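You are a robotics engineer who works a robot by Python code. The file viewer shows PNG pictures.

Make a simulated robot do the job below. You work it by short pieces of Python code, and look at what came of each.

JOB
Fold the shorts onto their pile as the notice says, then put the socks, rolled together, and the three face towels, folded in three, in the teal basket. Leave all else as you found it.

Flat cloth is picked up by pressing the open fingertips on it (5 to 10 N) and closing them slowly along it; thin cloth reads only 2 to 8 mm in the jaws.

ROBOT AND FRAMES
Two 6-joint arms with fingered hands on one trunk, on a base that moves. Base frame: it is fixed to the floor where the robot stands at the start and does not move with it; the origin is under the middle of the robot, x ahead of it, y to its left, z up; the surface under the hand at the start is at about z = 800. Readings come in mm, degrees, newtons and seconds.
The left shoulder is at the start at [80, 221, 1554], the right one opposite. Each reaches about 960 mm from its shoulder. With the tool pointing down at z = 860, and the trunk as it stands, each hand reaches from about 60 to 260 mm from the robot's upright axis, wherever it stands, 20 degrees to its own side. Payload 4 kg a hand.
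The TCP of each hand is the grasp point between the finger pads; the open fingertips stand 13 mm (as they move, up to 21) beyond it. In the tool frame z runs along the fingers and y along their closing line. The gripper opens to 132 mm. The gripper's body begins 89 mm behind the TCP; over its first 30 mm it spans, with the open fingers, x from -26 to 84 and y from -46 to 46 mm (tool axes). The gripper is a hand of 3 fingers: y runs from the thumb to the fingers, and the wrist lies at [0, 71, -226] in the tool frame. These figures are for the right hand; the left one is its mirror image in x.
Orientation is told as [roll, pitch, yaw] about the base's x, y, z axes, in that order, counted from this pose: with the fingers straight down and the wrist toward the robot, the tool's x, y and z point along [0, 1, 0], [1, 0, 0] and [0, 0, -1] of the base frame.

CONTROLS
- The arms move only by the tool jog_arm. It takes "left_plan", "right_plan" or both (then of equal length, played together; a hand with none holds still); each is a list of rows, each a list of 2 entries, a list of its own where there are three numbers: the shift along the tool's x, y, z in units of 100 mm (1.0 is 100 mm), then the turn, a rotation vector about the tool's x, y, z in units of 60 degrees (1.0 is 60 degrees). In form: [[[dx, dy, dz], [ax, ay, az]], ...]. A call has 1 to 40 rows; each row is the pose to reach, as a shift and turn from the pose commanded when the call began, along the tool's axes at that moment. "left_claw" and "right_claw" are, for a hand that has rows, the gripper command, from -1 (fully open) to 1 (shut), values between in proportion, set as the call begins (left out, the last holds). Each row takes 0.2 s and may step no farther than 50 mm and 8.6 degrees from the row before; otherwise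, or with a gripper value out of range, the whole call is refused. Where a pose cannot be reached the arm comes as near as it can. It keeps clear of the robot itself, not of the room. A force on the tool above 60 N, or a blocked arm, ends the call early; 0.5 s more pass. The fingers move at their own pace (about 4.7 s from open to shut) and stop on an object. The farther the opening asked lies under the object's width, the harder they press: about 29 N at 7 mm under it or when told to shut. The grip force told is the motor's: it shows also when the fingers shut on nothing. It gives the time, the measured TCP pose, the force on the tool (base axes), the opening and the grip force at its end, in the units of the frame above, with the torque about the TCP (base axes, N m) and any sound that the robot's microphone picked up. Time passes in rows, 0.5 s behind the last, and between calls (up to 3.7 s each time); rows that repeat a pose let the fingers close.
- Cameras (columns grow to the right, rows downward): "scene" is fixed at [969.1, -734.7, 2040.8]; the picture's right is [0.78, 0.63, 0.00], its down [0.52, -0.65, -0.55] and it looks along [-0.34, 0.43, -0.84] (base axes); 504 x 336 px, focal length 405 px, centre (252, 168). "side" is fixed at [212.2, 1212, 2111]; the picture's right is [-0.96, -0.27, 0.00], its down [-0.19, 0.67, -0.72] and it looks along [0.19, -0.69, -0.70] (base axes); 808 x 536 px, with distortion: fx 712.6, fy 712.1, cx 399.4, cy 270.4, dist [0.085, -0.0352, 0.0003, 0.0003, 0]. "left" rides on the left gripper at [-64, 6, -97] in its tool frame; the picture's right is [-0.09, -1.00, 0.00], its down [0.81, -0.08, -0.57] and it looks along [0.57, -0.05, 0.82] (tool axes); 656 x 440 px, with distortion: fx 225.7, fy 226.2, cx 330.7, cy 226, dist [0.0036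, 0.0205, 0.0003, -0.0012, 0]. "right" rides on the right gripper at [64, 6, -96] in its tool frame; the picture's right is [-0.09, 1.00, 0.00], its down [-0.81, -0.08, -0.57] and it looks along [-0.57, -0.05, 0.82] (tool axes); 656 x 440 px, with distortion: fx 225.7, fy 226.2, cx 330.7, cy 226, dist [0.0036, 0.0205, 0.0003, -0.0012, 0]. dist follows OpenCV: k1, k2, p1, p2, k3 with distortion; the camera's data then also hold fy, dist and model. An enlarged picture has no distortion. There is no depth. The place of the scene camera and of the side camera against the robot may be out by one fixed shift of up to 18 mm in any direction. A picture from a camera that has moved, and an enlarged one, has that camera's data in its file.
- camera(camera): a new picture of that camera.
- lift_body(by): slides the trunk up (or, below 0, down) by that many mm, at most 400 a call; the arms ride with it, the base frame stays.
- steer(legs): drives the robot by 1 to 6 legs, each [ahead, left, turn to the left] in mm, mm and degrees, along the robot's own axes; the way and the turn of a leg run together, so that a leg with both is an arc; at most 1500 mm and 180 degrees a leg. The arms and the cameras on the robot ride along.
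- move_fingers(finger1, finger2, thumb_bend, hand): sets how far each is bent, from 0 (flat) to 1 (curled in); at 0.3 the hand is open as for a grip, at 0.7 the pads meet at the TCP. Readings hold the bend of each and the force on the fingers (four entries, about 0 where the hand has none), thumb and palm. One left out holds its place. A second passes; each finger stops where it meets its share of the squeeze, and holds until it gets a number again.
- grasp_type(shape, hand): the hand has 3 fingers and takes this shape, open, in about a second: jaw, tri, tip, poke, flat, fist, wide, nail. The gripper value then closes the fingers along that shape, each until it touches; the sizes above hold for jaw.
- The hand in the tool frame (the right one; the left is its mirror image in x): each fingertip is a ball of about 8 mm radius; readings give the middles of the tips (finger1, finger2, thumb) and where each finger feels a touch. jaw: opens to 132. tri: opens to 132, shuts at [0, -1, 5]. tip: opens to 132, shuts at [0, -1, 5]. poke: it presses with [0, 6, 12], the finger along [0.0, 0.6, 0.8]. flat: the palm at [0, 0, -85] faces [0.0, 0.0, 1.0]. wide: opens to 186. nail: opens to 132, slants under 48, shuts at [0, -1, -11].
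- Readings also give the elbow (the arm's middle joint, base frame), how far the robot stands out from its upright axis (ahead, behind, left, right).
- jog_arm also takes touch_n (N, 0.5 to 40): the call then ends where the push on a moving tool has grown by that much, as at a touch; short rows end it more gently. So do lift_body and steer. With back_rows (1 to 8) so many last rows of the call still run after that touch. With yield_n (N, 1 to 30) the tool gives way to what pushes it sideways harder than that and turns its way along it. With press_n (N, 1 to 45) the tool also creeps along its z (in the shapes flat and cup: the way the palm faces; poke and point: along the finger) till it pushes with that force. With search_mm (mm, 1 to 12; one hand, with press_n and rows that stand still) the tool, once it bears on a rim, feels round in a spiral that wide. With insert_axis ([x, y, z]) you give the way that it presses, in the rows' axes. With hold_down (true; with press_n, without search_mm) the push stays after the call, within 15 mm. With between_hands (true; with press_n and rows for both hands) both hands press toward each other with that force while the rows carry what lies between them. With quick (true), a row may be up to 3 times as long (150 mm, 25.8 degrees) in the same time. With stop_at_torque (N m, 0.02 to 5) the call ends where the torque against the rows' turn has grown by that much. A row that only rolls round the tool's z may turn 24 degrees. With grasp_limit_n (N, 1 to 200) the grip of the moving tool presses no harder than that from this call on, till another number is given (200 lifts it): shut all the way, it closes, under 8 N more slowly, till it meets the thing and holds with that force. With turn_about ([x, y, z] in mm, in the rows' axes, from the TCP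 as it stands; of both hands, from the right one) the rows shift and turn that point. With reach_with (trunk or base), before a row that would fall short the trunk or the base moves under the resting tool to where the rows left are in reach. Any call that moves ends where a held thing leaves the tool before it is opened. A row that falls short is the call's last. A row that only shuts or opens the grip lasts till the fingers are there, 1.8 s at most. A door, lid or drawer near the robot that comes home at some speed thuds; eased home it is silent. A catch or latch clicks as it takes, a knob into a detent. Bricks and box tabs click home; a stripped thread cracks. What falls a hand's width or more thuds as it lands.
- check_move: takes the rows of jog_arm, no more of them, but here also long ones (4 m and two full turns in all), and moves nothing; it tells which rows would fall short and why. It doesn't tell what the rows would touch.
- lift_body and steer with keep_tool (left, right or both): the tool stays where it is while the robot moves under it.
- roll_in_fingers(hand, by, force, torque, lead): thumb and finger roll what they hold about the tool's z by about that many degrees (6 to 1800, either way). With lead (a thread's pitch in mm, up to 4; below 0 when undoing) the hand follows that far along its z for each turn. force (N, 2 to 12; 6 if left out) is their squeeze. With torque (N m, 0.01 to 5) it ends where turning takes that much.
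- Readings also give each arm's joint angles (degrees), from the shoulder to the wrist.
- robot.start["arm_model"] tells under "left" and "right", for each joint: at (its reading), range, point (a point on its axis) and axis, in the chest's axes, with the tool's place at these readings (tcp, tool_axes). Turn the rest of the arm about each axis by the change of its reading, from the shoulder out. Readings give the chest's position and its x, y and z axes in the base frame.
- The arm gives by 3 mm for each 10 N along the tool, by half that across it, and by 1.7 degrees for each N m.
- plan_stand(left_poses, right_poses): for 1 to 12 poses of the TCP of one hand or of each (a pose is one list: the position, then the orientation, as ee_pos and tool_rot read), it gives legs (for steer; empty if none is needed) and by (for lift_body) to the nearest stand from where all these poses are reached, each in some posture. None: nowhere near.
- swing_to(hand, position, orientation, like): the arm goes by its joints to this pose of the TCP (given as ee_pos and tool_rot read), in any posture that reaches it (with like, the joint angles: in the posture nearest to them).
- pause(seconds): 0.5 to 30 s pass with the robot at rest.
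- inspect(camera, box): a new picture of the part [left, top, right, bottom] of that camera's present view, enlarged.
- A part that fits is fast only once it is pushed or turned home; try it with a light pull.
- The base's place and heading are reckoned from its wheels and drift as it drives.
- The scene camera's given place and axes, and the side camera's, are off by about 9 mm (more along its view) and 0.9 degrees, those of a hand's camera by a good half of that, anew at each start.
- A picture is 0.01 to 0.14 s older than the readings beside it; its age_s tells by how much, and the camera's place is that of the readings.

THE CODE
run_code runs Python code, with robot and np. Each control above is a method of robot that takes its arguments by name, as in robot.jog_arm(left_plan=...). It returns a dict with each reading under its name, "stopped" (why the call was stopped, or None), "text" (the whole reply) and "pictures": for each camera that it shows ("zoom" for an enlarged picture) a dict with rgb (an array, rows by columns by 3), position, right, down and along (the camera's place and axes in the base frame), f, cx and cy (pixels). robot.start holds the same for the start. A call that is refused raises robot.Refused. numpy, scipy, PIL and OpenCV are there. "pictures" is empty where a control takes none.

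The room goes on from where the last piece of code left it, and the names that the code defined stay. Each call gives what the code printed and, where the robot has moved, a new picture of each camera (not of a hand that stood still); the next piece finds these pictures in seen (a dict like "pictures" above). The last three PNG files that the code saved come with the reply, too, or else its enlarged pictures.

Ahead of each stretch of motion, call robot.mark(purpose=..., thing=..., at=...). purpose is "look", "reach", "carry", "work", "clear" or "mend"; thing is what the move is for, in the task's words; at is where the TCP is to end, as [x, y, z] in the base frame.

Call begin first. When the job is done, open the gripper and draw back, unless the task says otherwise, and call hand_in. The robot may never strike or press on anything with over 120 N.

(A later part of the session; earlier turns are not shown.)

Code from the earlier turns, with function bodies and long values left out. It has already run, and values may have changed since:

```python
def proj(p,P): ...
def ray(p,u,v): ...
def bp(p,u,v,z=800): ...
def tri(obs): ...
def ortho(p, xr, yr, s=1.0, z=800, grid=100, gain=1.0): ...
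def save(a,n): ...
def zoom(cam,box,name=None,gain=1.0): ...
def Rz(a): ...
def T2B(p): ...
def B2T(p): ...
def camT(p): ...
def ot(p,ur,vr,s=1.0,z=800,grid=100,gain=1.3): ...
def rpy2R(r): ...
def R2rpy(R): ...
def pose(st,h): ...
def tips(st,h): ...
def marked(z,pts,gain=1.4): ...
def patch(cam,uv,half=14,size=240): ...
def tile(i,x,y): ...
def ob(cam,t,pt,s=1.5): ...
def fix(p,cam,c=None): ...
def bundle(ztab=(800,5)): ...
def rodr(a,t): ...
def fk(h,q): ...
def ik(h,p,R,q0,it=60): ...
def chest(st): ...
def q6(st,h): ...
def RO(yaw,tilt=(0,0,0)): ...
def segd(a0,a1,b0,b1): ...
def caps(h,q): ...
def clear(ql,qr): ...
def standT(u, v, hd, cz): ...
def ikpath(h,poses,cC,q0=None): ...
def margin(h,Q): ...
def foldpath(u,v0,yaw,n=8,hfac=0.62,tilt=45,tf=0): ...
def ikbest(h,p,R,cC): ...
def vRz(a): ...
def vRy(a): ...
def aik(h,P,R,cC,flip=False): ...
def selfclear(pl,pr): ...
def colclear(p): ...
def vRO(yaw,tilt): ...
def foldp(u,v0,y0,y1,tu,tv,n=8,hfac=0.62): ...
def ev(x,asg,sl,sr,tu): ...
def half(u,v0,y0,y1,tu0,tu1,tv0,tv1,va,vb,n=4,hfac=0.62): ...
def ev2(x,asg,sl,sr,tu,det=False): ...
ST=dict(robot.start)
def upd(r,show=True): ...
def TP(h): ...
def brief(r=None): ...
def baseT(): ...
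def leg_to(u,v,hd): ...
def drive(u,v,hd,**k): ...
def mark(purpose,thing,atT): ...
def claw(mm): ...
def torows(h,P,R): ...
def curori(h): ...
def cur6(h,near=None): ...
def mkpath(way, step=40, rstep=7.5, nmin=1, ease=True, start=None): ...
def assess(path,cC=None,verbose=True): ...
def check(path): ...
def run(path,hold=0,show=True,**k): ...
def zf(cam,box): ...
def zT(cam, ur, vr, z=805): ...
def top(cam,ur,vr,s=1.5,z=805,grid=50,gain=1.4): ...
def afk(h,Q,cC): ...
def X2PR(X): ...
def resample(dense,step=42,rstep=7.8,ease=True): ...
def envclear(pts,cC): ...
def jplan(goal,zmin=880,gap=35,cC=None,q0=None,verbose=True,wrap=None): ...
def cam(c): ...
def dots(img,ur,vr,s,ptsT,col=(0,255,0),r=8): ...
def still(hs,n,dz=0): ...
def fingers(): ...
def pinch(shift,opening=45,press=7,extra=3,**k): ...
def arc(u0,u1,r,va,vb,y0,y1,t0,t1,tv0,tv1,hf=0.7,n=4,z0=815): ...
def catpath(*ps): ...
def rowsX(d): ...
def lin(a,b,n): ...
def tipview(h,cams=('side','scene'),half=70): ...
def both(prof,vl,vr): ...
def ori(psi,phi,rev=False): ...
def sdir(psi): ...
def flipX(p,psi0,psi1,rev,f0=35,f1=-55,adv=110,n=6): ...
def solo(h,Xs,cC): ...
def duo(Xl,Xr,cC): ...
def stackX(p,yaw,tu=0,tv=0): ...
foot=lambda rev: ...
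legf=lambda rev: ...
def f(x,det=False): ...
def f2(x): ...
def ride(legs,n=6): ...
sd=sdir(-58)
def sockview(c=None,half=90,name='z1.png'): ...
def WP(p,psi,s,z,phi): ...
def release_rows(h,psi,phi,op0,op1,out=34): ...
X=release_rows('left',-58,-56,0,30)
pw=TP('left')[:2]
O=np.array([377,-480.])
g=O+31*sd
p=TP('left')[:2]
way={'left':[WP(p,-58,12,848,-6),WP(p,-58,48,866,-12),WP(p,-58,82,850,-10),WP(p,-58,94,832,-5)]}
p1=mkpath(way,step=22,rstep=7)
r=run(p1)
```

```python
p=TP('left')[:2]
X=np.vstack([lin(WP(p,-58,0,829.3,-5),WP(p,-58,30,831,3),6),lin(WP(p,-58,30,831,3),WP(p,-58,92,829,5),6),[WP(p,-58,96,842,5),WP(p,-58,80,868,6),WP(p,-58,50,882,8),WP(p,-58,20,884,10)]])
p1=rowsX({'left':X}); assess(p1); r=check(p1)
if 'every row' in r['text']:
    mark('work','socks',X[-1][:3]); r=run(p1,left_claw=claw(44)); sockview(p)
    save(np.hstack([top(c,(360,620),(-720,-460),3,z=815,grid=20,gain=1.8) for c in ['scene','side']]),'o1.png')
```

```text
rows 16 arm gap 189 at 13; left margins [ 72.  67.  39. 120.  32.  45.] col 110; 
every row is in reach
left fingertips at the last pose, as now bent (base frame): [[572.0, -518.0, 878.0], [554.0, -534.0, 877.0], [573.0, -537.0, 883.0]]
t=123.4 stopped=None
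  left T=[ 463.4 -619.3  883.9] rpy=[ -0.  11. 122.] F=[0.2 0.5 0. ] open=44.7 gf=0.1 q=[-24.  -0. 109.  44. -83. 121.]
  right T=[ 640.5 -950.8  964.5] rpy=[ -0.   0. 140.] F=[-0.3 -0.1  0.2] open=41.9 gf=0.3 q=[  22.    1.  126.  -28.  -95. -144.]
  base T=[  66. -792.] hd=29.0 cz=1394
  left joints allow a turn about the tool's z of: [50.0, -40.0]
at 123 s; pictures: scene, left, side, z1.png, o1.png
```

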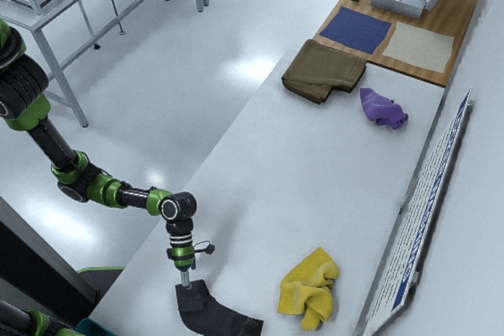

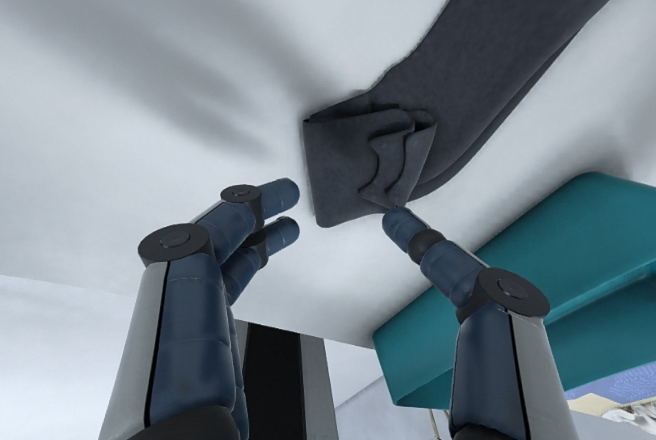

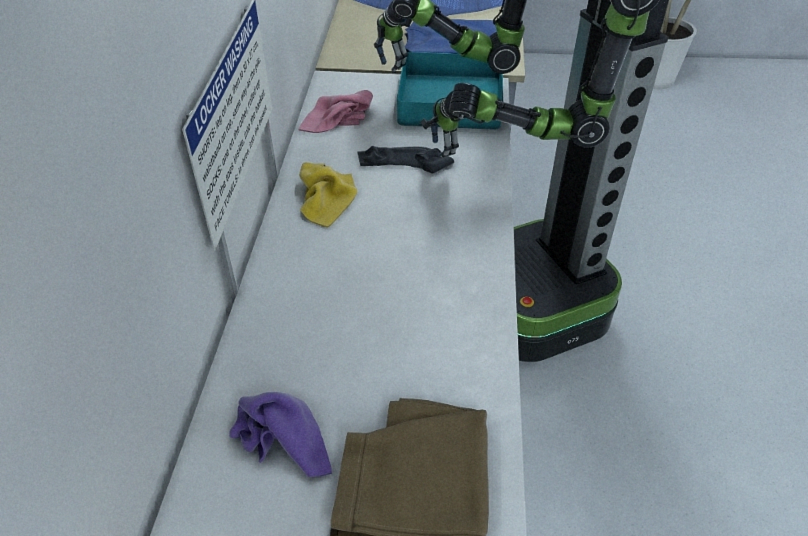

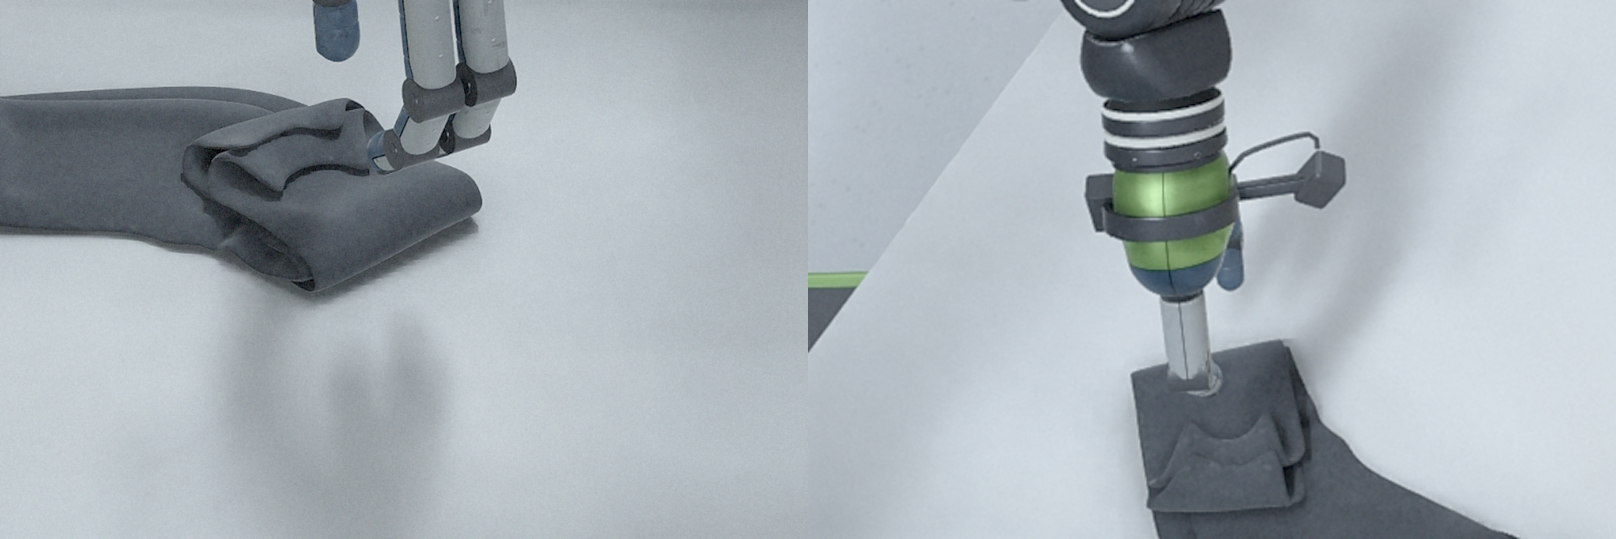

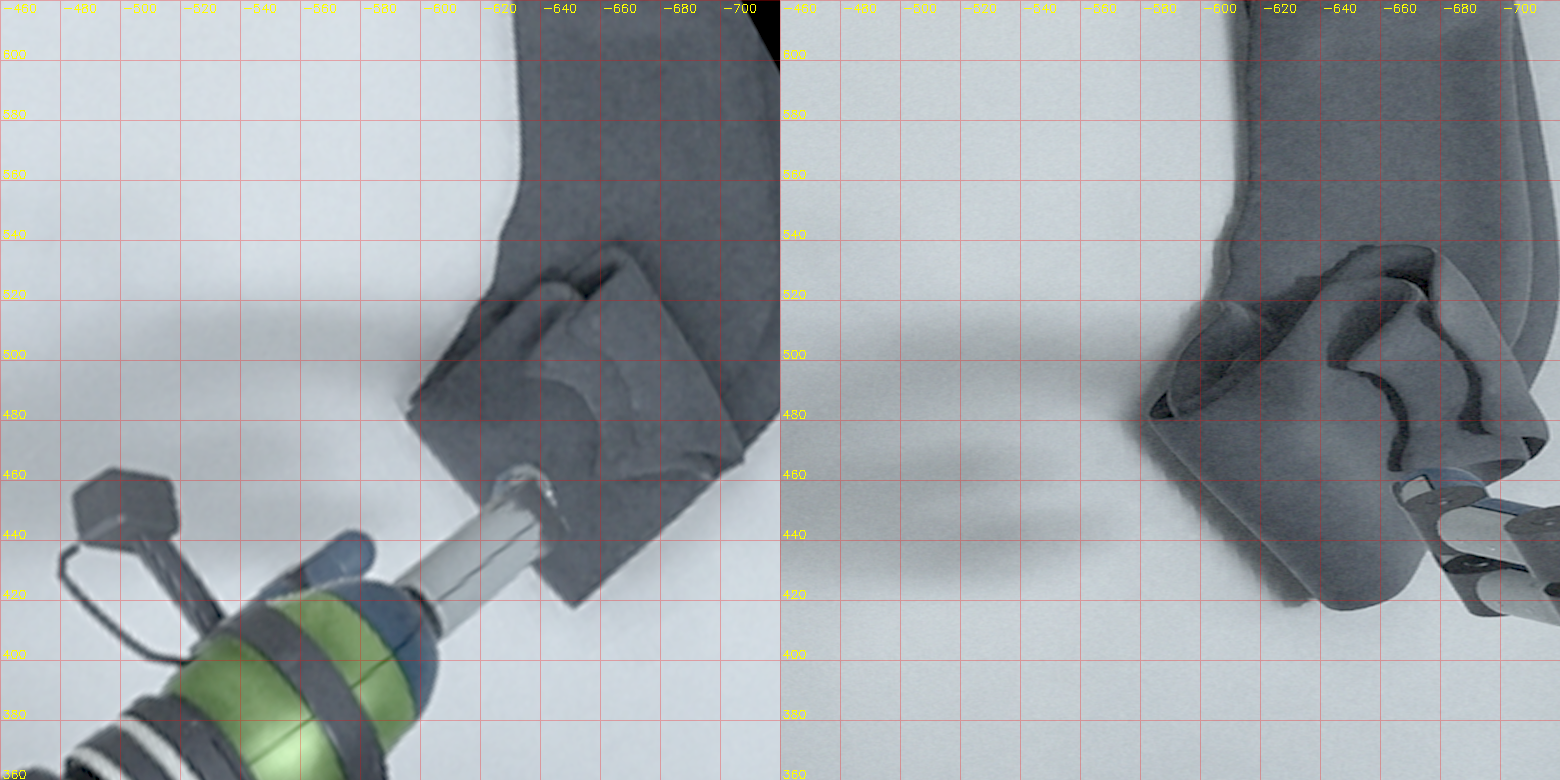

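```python
ur,vr=(390,590),(-750,-560)
zz=zf('left',[270,60,470,250])
save(np.hstack([ot(zz,ur,vr,4,z,20,2.0) for z in [808,824]]),'o1.png'); save((255*(zz['rgb']/255.)**(1/2.2)).astype(np.uint8),'z1.png')
```

```text
at 123 s; pictures: o1.png, z1.png
```

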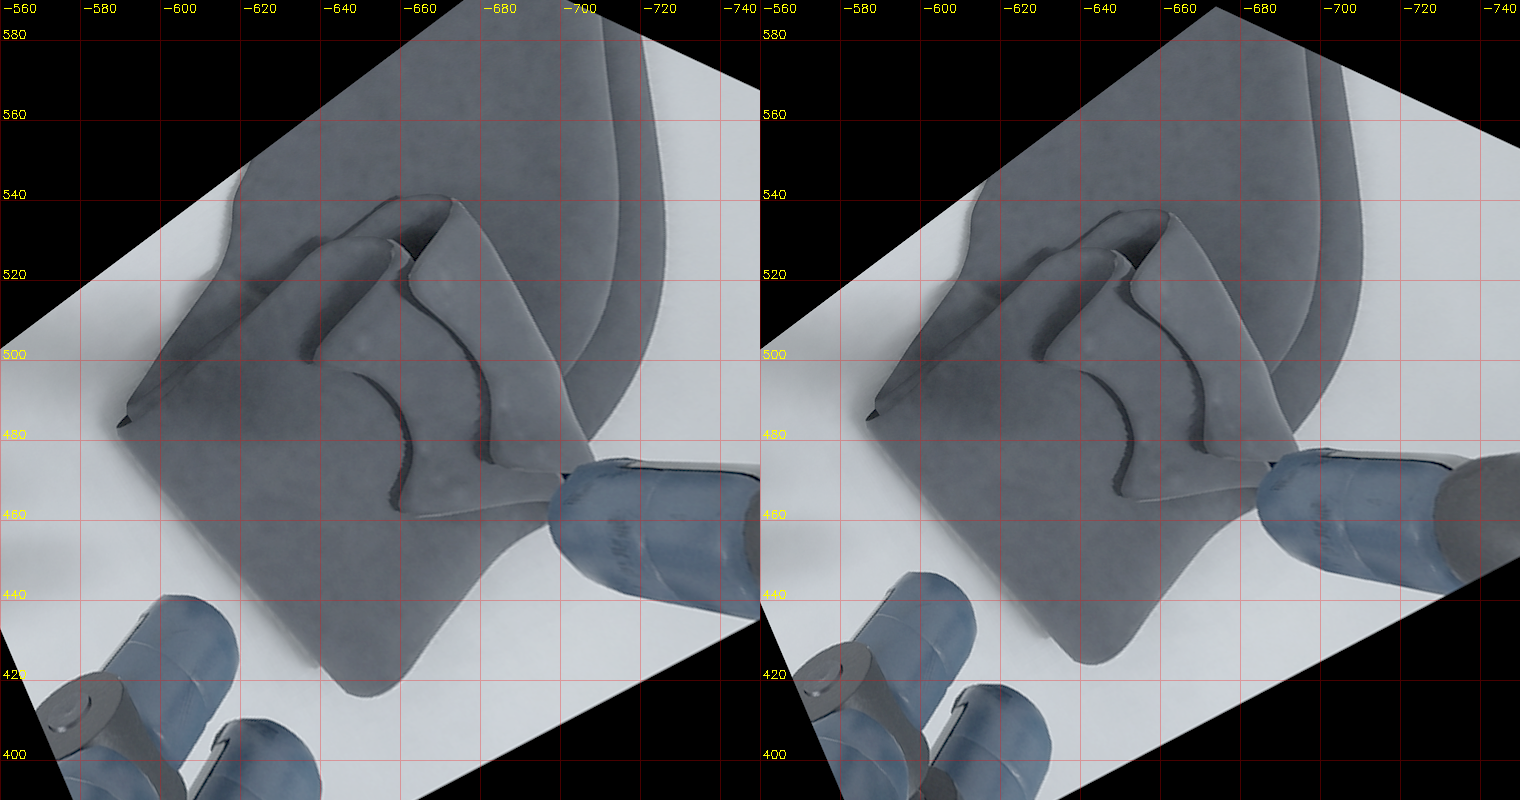

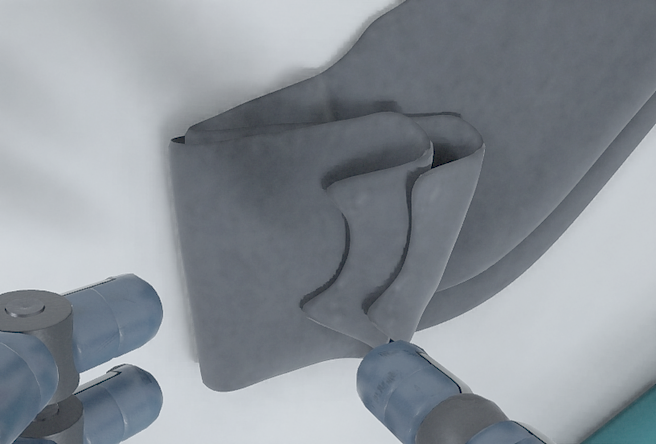

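```python
def fing2tcp(pf,psi,zf_,phi,op):
    # TCP pose that puts the two fingertips' centres at (pf, zf_) for a given opening
    y=op/2+8; a=np.radians(phi)
    s=y*np.cos(a)-5*np.sin(a); z=zf_+y*np.sin(a)+5*np.cos(a)
    return WP(pf,psi,s,z,phi)
def gather(pf,psi,op0,op1,phi0,phi1,zf0=811,zf1=811.5,adv=8,extra=1):
    n=int(np.ceil((op0-op1)/28/0.2)); X=[]
    for i in range(1,n+1):
        t=i/n; X.append(fing2tcp(np.array(pf)+adv*t*sdir(psi),psi,zf0+(zf1-zf0)*t,phi0+(phi1-phi0)*t,op0+(op1-op0)*t))
    return np.array(X+[X[-1]]*extra)
psi=-50; pf=np.array([450,-619.])-12*sdir(psi)
g0=fing2tcp(pf,psi,811,5,90); print(np.round(g0,1))
hov=list(g0); hov[2]=872
p1=catpath(rowsX({'left':lin(cur6('left',130),hov,6)}),rowsX({'left':lin(hov,g0,4)}))
X=gather(pf,psi,90,2,5,15); p2=rowsX({'left':X}); assess(catpath(p1,p2)); r=check(catpath(p1,p2))
if 'every row' in r['text']:
    mark('reach','socks',g0[:3]); r=run(p1,left_claw=claw(90)); fingers()
    save((255*(zf('left',[160,40,520,300])['rgb']/255.)**(1/2.2)).astype(np.uint8),'z2.png')
```

```text
[ 475.9 -649.9  820.6  130.    -3.8   -3.2]
rows 27 arm gap 200 at 5; left margins [ 75.  60.  39. 116.  34.  38.] col 96; 
every row is in reach
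left fingertips at the last pose, as now bent (base frame): [[541.0, -505.0, 806.0], [525.0, -524.0, 806.0], [578.0, -552.0, 823.0]]
t=125.9 stopped=None
  left T=[ 476.  -649.5  820.5] rpy=[  0.   5. 130.] F=[-0.2  0.2 -0.2] open=89.2 gf=0.0 q=[-32.   0.  99.  33. -69. 130.]
  right T=[ 640.5 -950.8  964.6] rpy=[ -0.   0. 140.] F=[-0.3  0.2  0. ] open=41.9 gf=0.0 q=[  22.    0.  126.  -28.  -95. -144.]
  base T=[  66. -792.] hd=29.0 cz=1394
  left joints allow a turn about the tool's z of: [70.0, -30.0]
left tips [[452.0, -602.0, 811.0], [433.0, -617.0, 810.0], [511.0, -692.0, 821.0]] ff [0.1, 0.0, 0.0, 0.0, 0.1, 0.1]
right tips [[612.0, -942.0, 959.0], [626.0, -923.0, 959.0], [663.0, -970.0, 961.0]] ff [0.0, 0.1, 0.0, 0.0, 0.1, 0.0]
at 126 s; pictures: scene, left, side, z2.png
```

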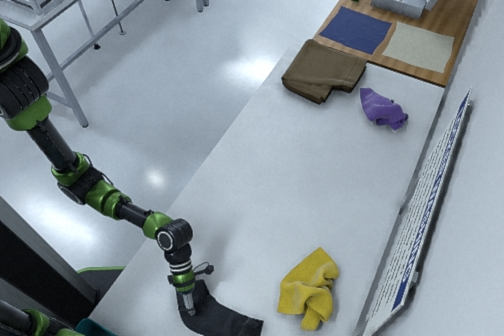

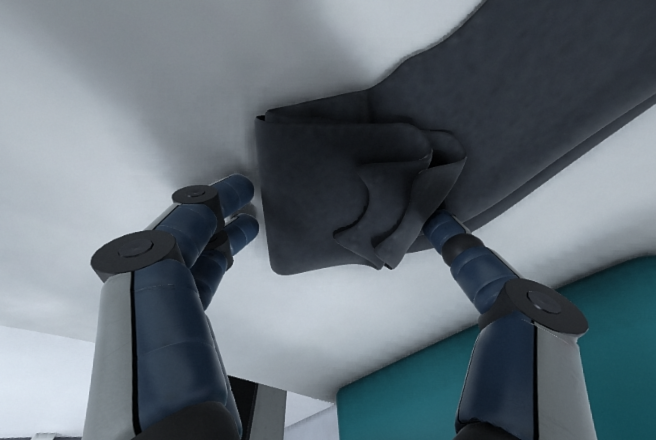

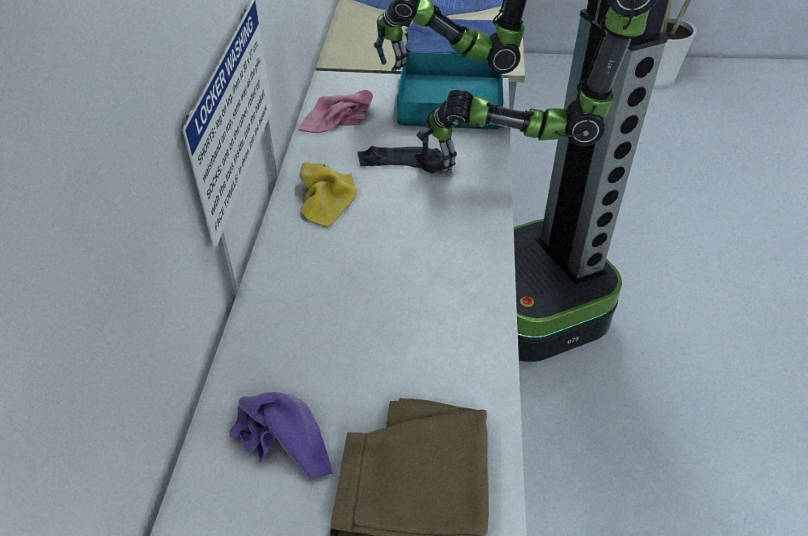

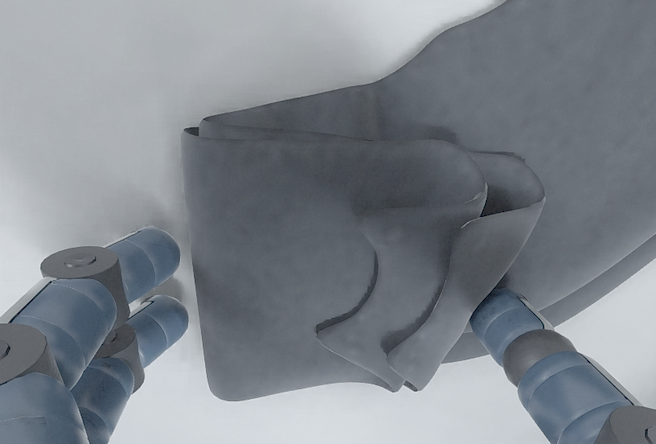

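```python
X=gather(pf,psi,90,36,5,11,811,811.3,5,0)
mark('work','socks',X[-1][:3]); r=run(rowsX({'left':X}),left_claw=claw(36)); fingers()
def hz(h='left',box=[160,40,520,300],g=2.2,name='z2.png'): 
    z=zf(h,box); save((255*(z['rgb']/255.)**(1/g)).astype(np.uint8),name); return z
hz(); sockview()
```

```text
t=128.3 stopped=None
  left T=[ 461.5 -632.6  820.9] rpy=[ -0.  11. 130.] F=[ 0.3 -0.1  0.1] open=35.6 gf=0.0 q=[-27.  -4. 102.  41. -67. 122.]
  right T=[ 640.4 -950.7  964.7] rpy=[ -0.   0. 140.] F=[-0.5 -0.   0.2] open=41.9 gf=0.0 q=[  22.    1.  126.  -28.  -95. -144.]
  base T=[  66. -792.] hd=29.0 cz=1394
  left joints allow a turn about the tool's z of: [70.0, -30.0]
left tips [[455.0, -607.0, 811.0], [437.0, -622.0, 811.0], [479.0, -654.0, 822.0]] ff [0.0, 0.0, 0.0, 0.0, 0.1, 0.0]
right tips [[612.0, -942.0, 960.0], [626.0, -923.0, 960.0], [663.0, -970.0, 961.0]] ff [0.0, 0.1, 0.0, 0.1, 0.0, 0.1]
at 129 s; pictures: scene, left, side, z2.png, z1.png
```

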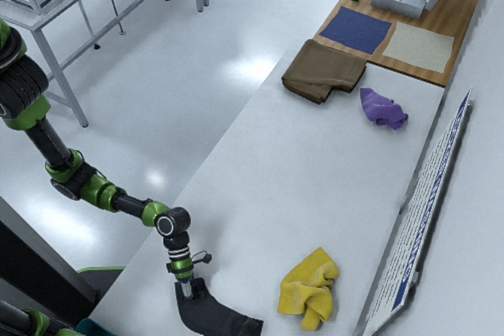

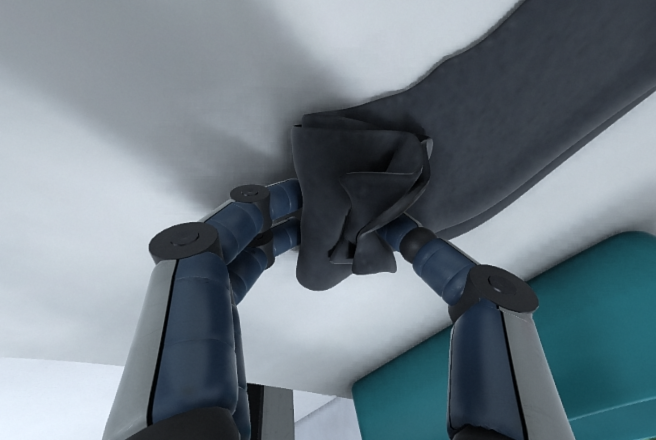

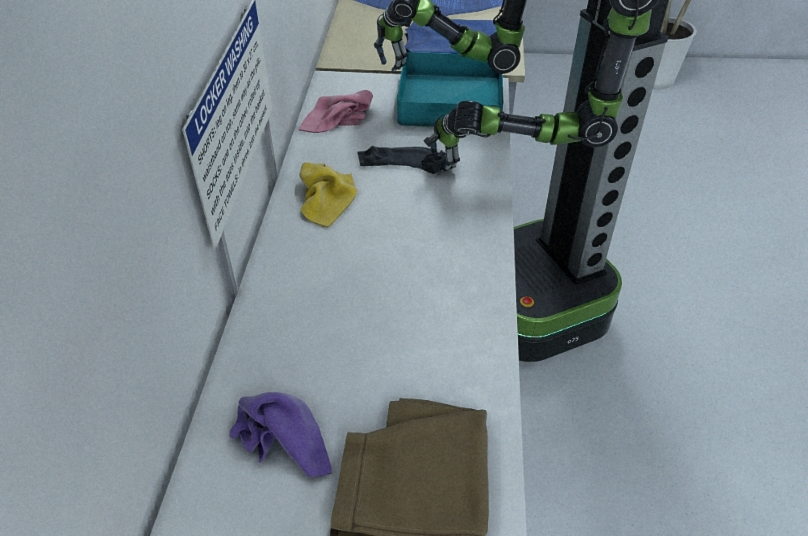

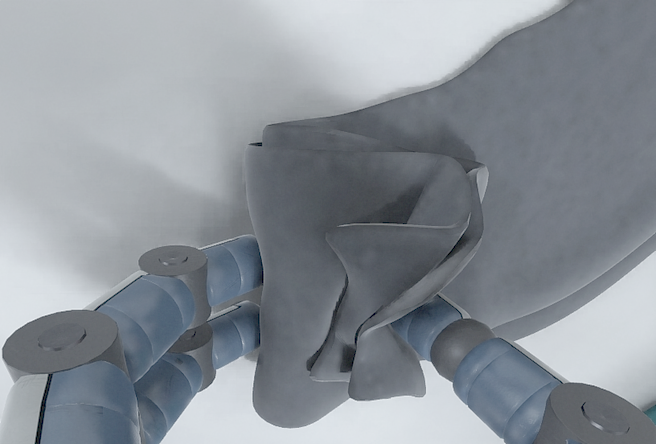

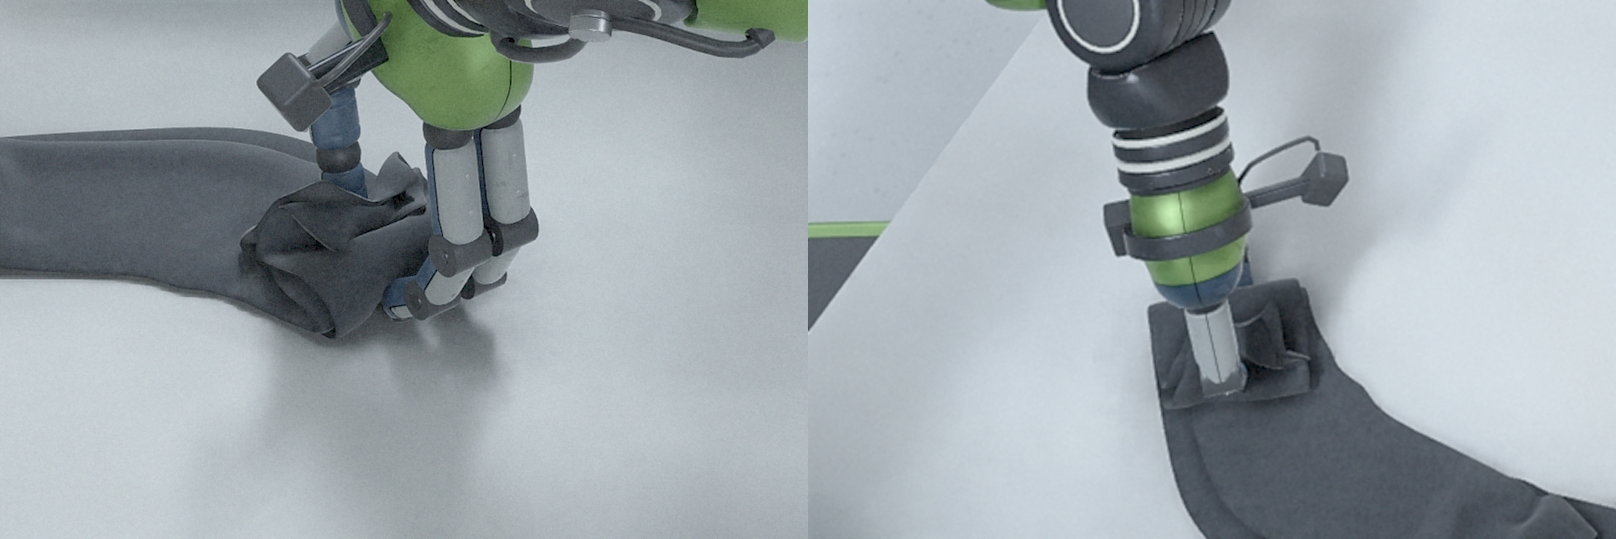

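```python
pf2=pf+5*sdir(psi)
X=gather(pf2,psi,36,2,11,18,811.3,812,5,1)
r=run(rowsX({'left':X}),left_claw=1); hz(name='z3.png')
p=TP('left')[:2]
way={'left':[WP(p,-48,6,836,5),WP(p,-42,20,850,-25),WP(p,-35,40,843,-54)]}
p1=mkpath(way,step=20,rstep=7.5); assess(p1); r=check(p1)
if 'every row' in r['text']:
    mark('work','socks',way['left'][-1][:3]); r=run(p1); hz(); sockview()
```

```text
t=131.3 stopped=None
  left T=[ 453.6 -622.3  819.5] rpy=[  0.  18. 130.] F=[0.5 0.2 0.5] open=0.5 gf=29.1 q=[-22.  -7. 103.  51. -66. 114.]
  right T=[ 640.5 -950.8  964.6] rpy=[ -0.   0. 140.] F=[-0.4  0.2  0. ] open=41.9 gf=0.1 q=[  22.    1.  126.  -28.  -95. -144.]
  base T=[  66. -792.] hd=29.0 cz=1394
  left joints allow a turn about the tool's z of: [80.0, -40.0]
rows 12 arm gap 116 at 9; left margins [ 62.  61.  12. 119.  19.  11.] col 98; 
every row is in reach
left fingertips at the last pose, as now bent (base frame): [[588.0, -536.0, 846.0], [578.0, -557.0, 846.0], [595.0, -552.0, 829.0]]
t=135.1 stopped=None
  left T=[ 485.8 -645.7  843.2] rpy=[ -0. -54. 145.] F=[-1.  -1.7  2.2] open=1.3 gf=28.8 q=[-45.  37.  46.  -4. -95. 161.]
  right T=[ 640.1 -950.8  964.8] rpy=[ -0.   0. 140.] F=[-0.1  0.1  0.7] open=41.9 gf=0.0 q=[  22.    0.  126.  -28.  -95. -144.]
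  base T=[  66. -792.] hd=29.0 cz=1394
  left joints allow a turn about the tool's z of: [40.0, -10.0]
at 135 s; pictures: scene, left, side, z3.png, z2.png, z1.png
```

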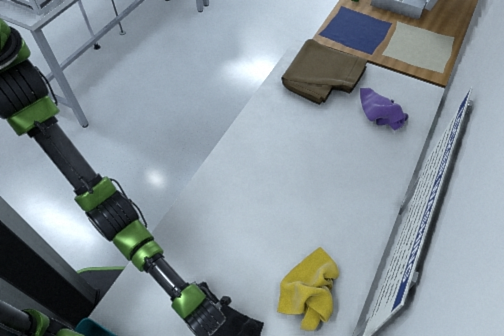

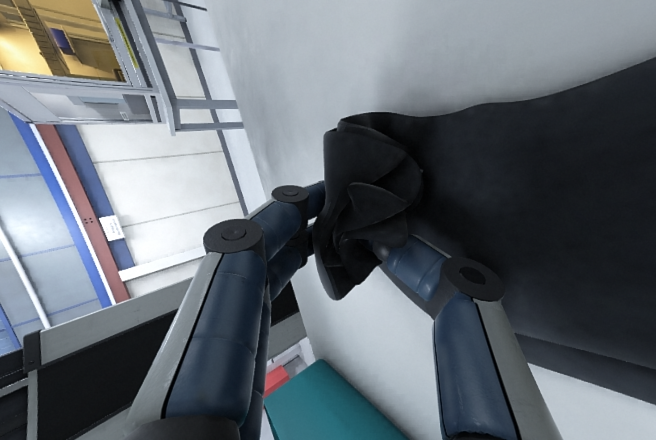

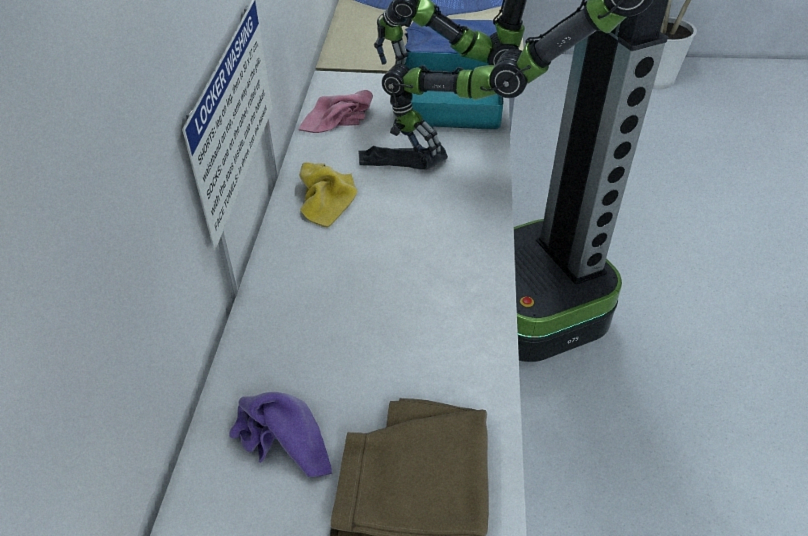

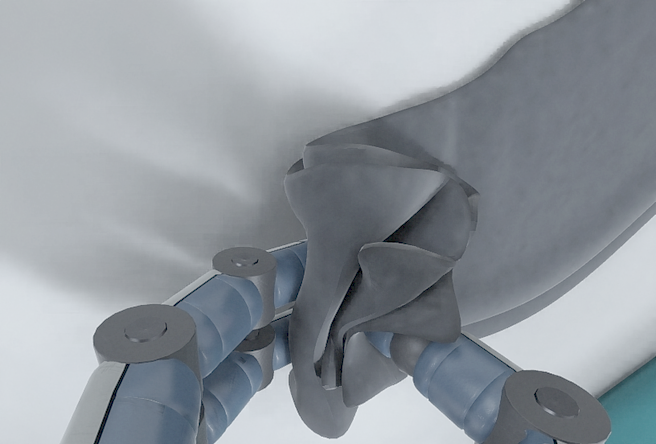

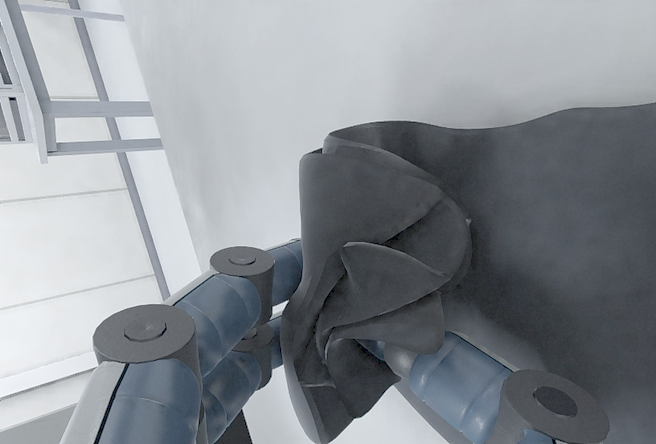

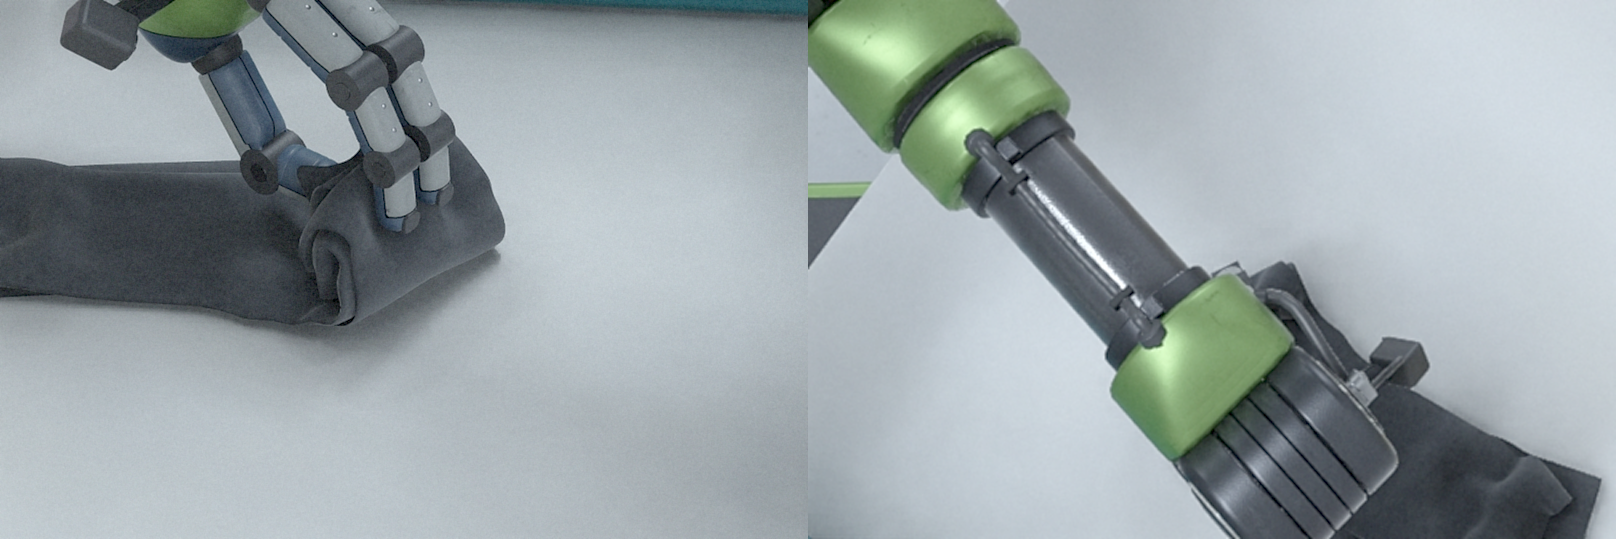

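```python
def fingpos(h):
    t=B2T(tips(ST,h)); return (t[0]+t[1])/2
def rolloff(h,psi,phi0,op1=48,adv=22,dz=-7,phi1=-8,op0=0):
    f0=fingpos(h); n=int(np.ceil((op1-op0)/28/0.2)); X=[]
    for i in range(1,n+1):
        t=i/n; X.append(fing2tcp(f0[:2]+adv*t*sdir(psi),psi,f0[2]+dz*t*t,phi0+(phi1-phi0)*t,op0+(op1-op0)*t))
    return np.array(X)
X=rolloff('left',-33,-54)
e=X[-1]; print(e)
pb=mkpath({'left':[[e[0]+3,e[1]-2,e[2]+30,*e[3:]],[e[0]-30,e[1]+70,915,135,0,0],[440,-470,930,115,0,0]]},step=40,start={'left':e})
p1=catpath(rowsX({'left':X}),pb); assess(p1); r=check(p1)
if 'every row' in r['text']:
    mark('work','socks',e[:3]); r=run(p1,left_claw=claw(48)); sockview((520,-665))
    save(np.hstack([top(c,(420,740),(-780,-560),2.8,z=818,grid=20,gain=1.8) for c in ['scene','side']]),'o1.png')
```

```text
[ 523.3 -669.6  839.6  147.     4.4    6.7]
rows 17 arm gap 120 at 0; left margins [ 63.  73.  21. 121.   6.  10.] col 126; 
every row is in reach
left fingertips at the last pose, as now bent (base frame): [[519.0, -371.0, 923.0], [500.0, -386.0, 924.0], [521.0, -395.0, 927.0]]
t=139.0 stopped=None
  left T=[ 439.1 -470.   930.1] rpy=[ -0.   0. 115.] F=[-0.3 -0.4 -0.7] open=49.1 gf=0.1 q=[  -6.    7.  112.   43. -109.  111.]
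  right T=[ 640.4 -950.3  964.7] rpy=[ -0.   0. 140.] F=[-0.1 -0.1  0.6] open=41.9 gf=0.1 q=[  22.    0.  126.  -28.  -95. -144.]
  base T=[  66. -792.] hd=29.0 cz=1394
  left joints allow a turn about the tool's z of: [10.0, -70.0]
at 139 s; pictures: scene, left, side, z1.png, o1.png
```

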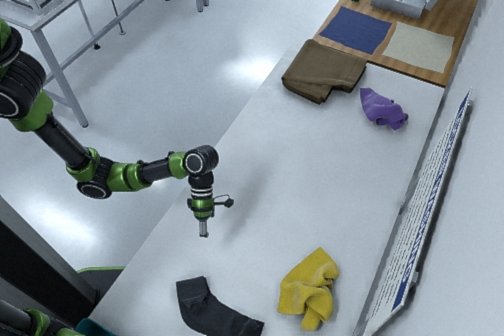

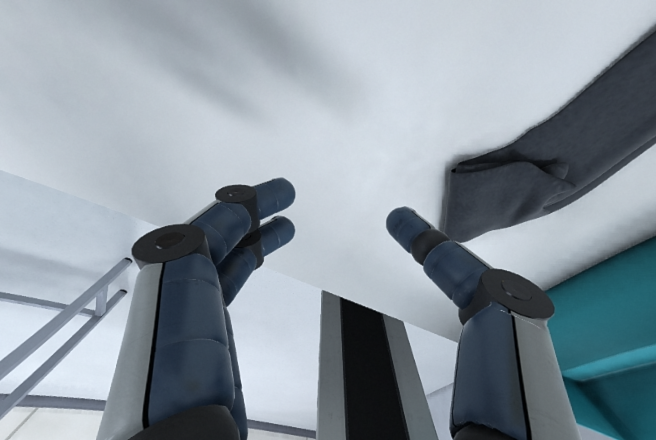

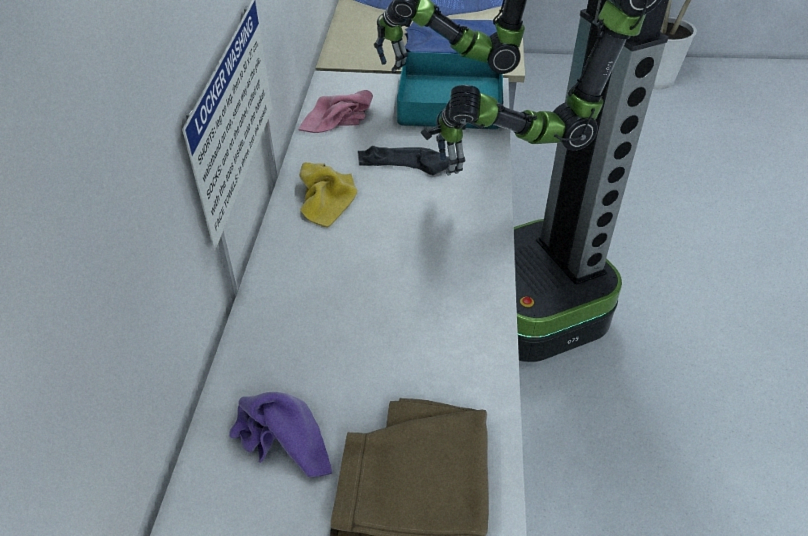

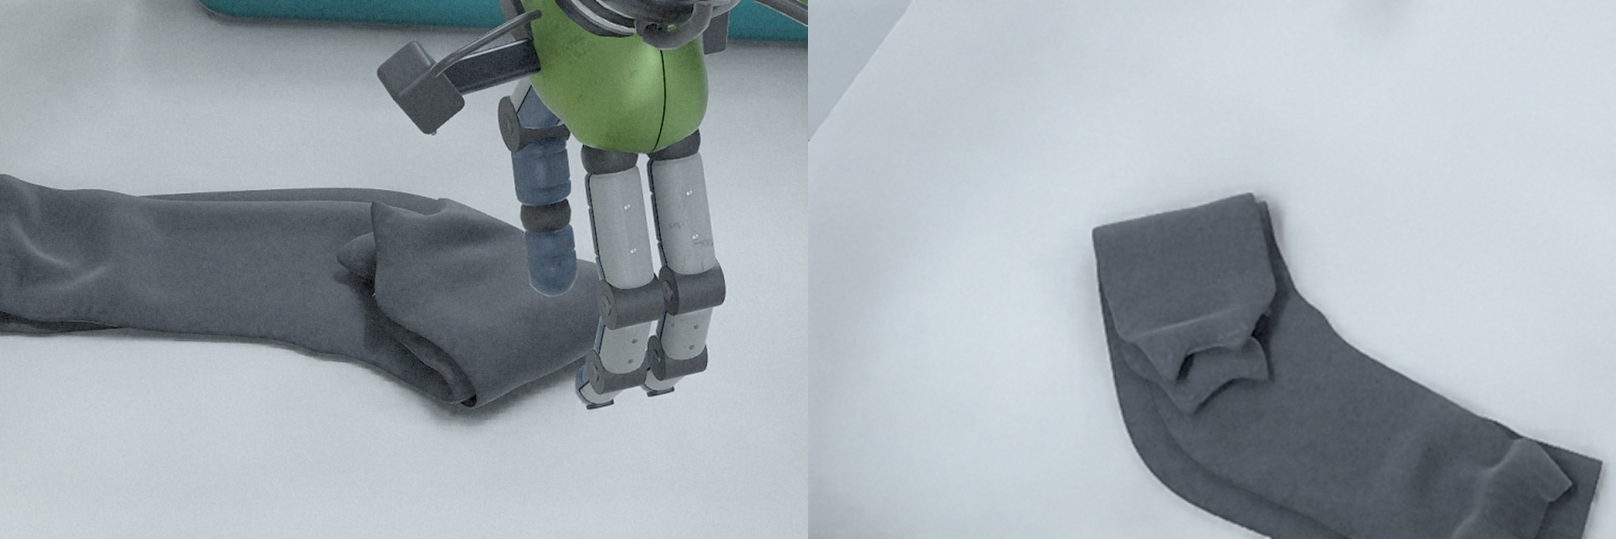

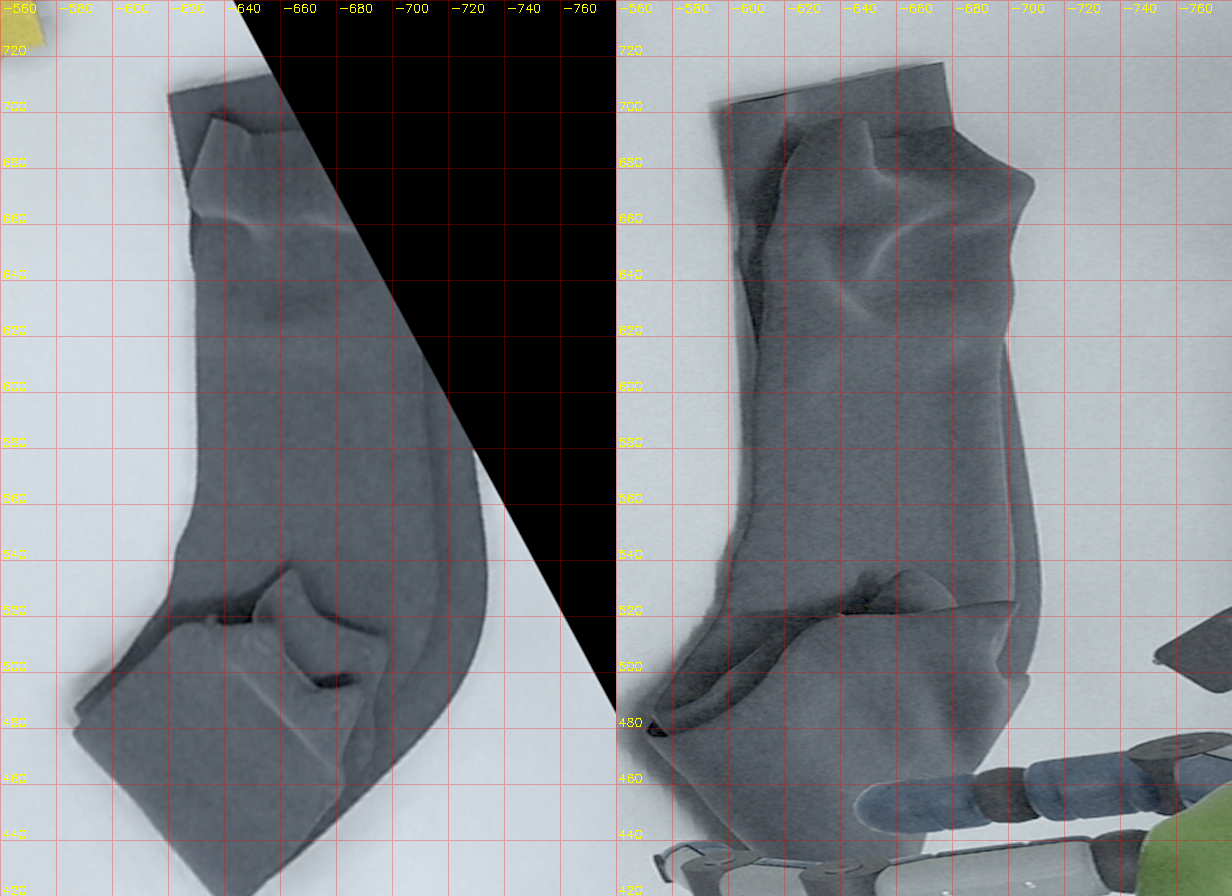

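```python
psi=-48; nose=np.array([449,-613.]); pf=nose-11*sdir(psi)
g0=fing2tcp(pf,psi,811,4,96); hov=list(g0); hov[2]=862
p1=mkpath({'left':[[455,-570,905,125,0,0],hov]},step=30); assess(p1)
mark('mend','socks',g0[:3]); r=run(p1,left_claw=claw(96),hold=1)
zz=hz(box=[230,50,500,280]); ur,vr=(400,580),(-740,-560)
save(np.hstack([dots(ot(zz,ur,vr,4,z,20,2.0),ur,vr,4,B2T(tips(ST,'left'))) for z in [808,822]]),'o1.png'); sockview((490,-660),70)
```

```text
rows 7 arm gap 206 at 6; left margins [ 75.  68.  35. 122.   9.  37.] col 111; 
t=141.5 stopped=None
  left T=[ 478.  -646.   860.7] rpy=[  0.   4. 132.] F=[ 0.1  0.5 -0.1] open=95.2 gf=0.0 q=[-32.   2. 105.  30. -75. 136.]
  right T=[ 640.5 -950.9  964.5] rpy=[ -0.   0. 140.] F=[ 0.2 -0.1  1.1] open=41.9 gf=0.2 q=[  22.    0.  126.  -28.  -95. -144.]
  base T=[  66. -792.] hd=29.0 cz=1394
  left joints allow a turn about the tool's z of: [70.0, -30.0]
at 142 s; pictures: scene, left, side, z2.png, o1.png, z1.png
```

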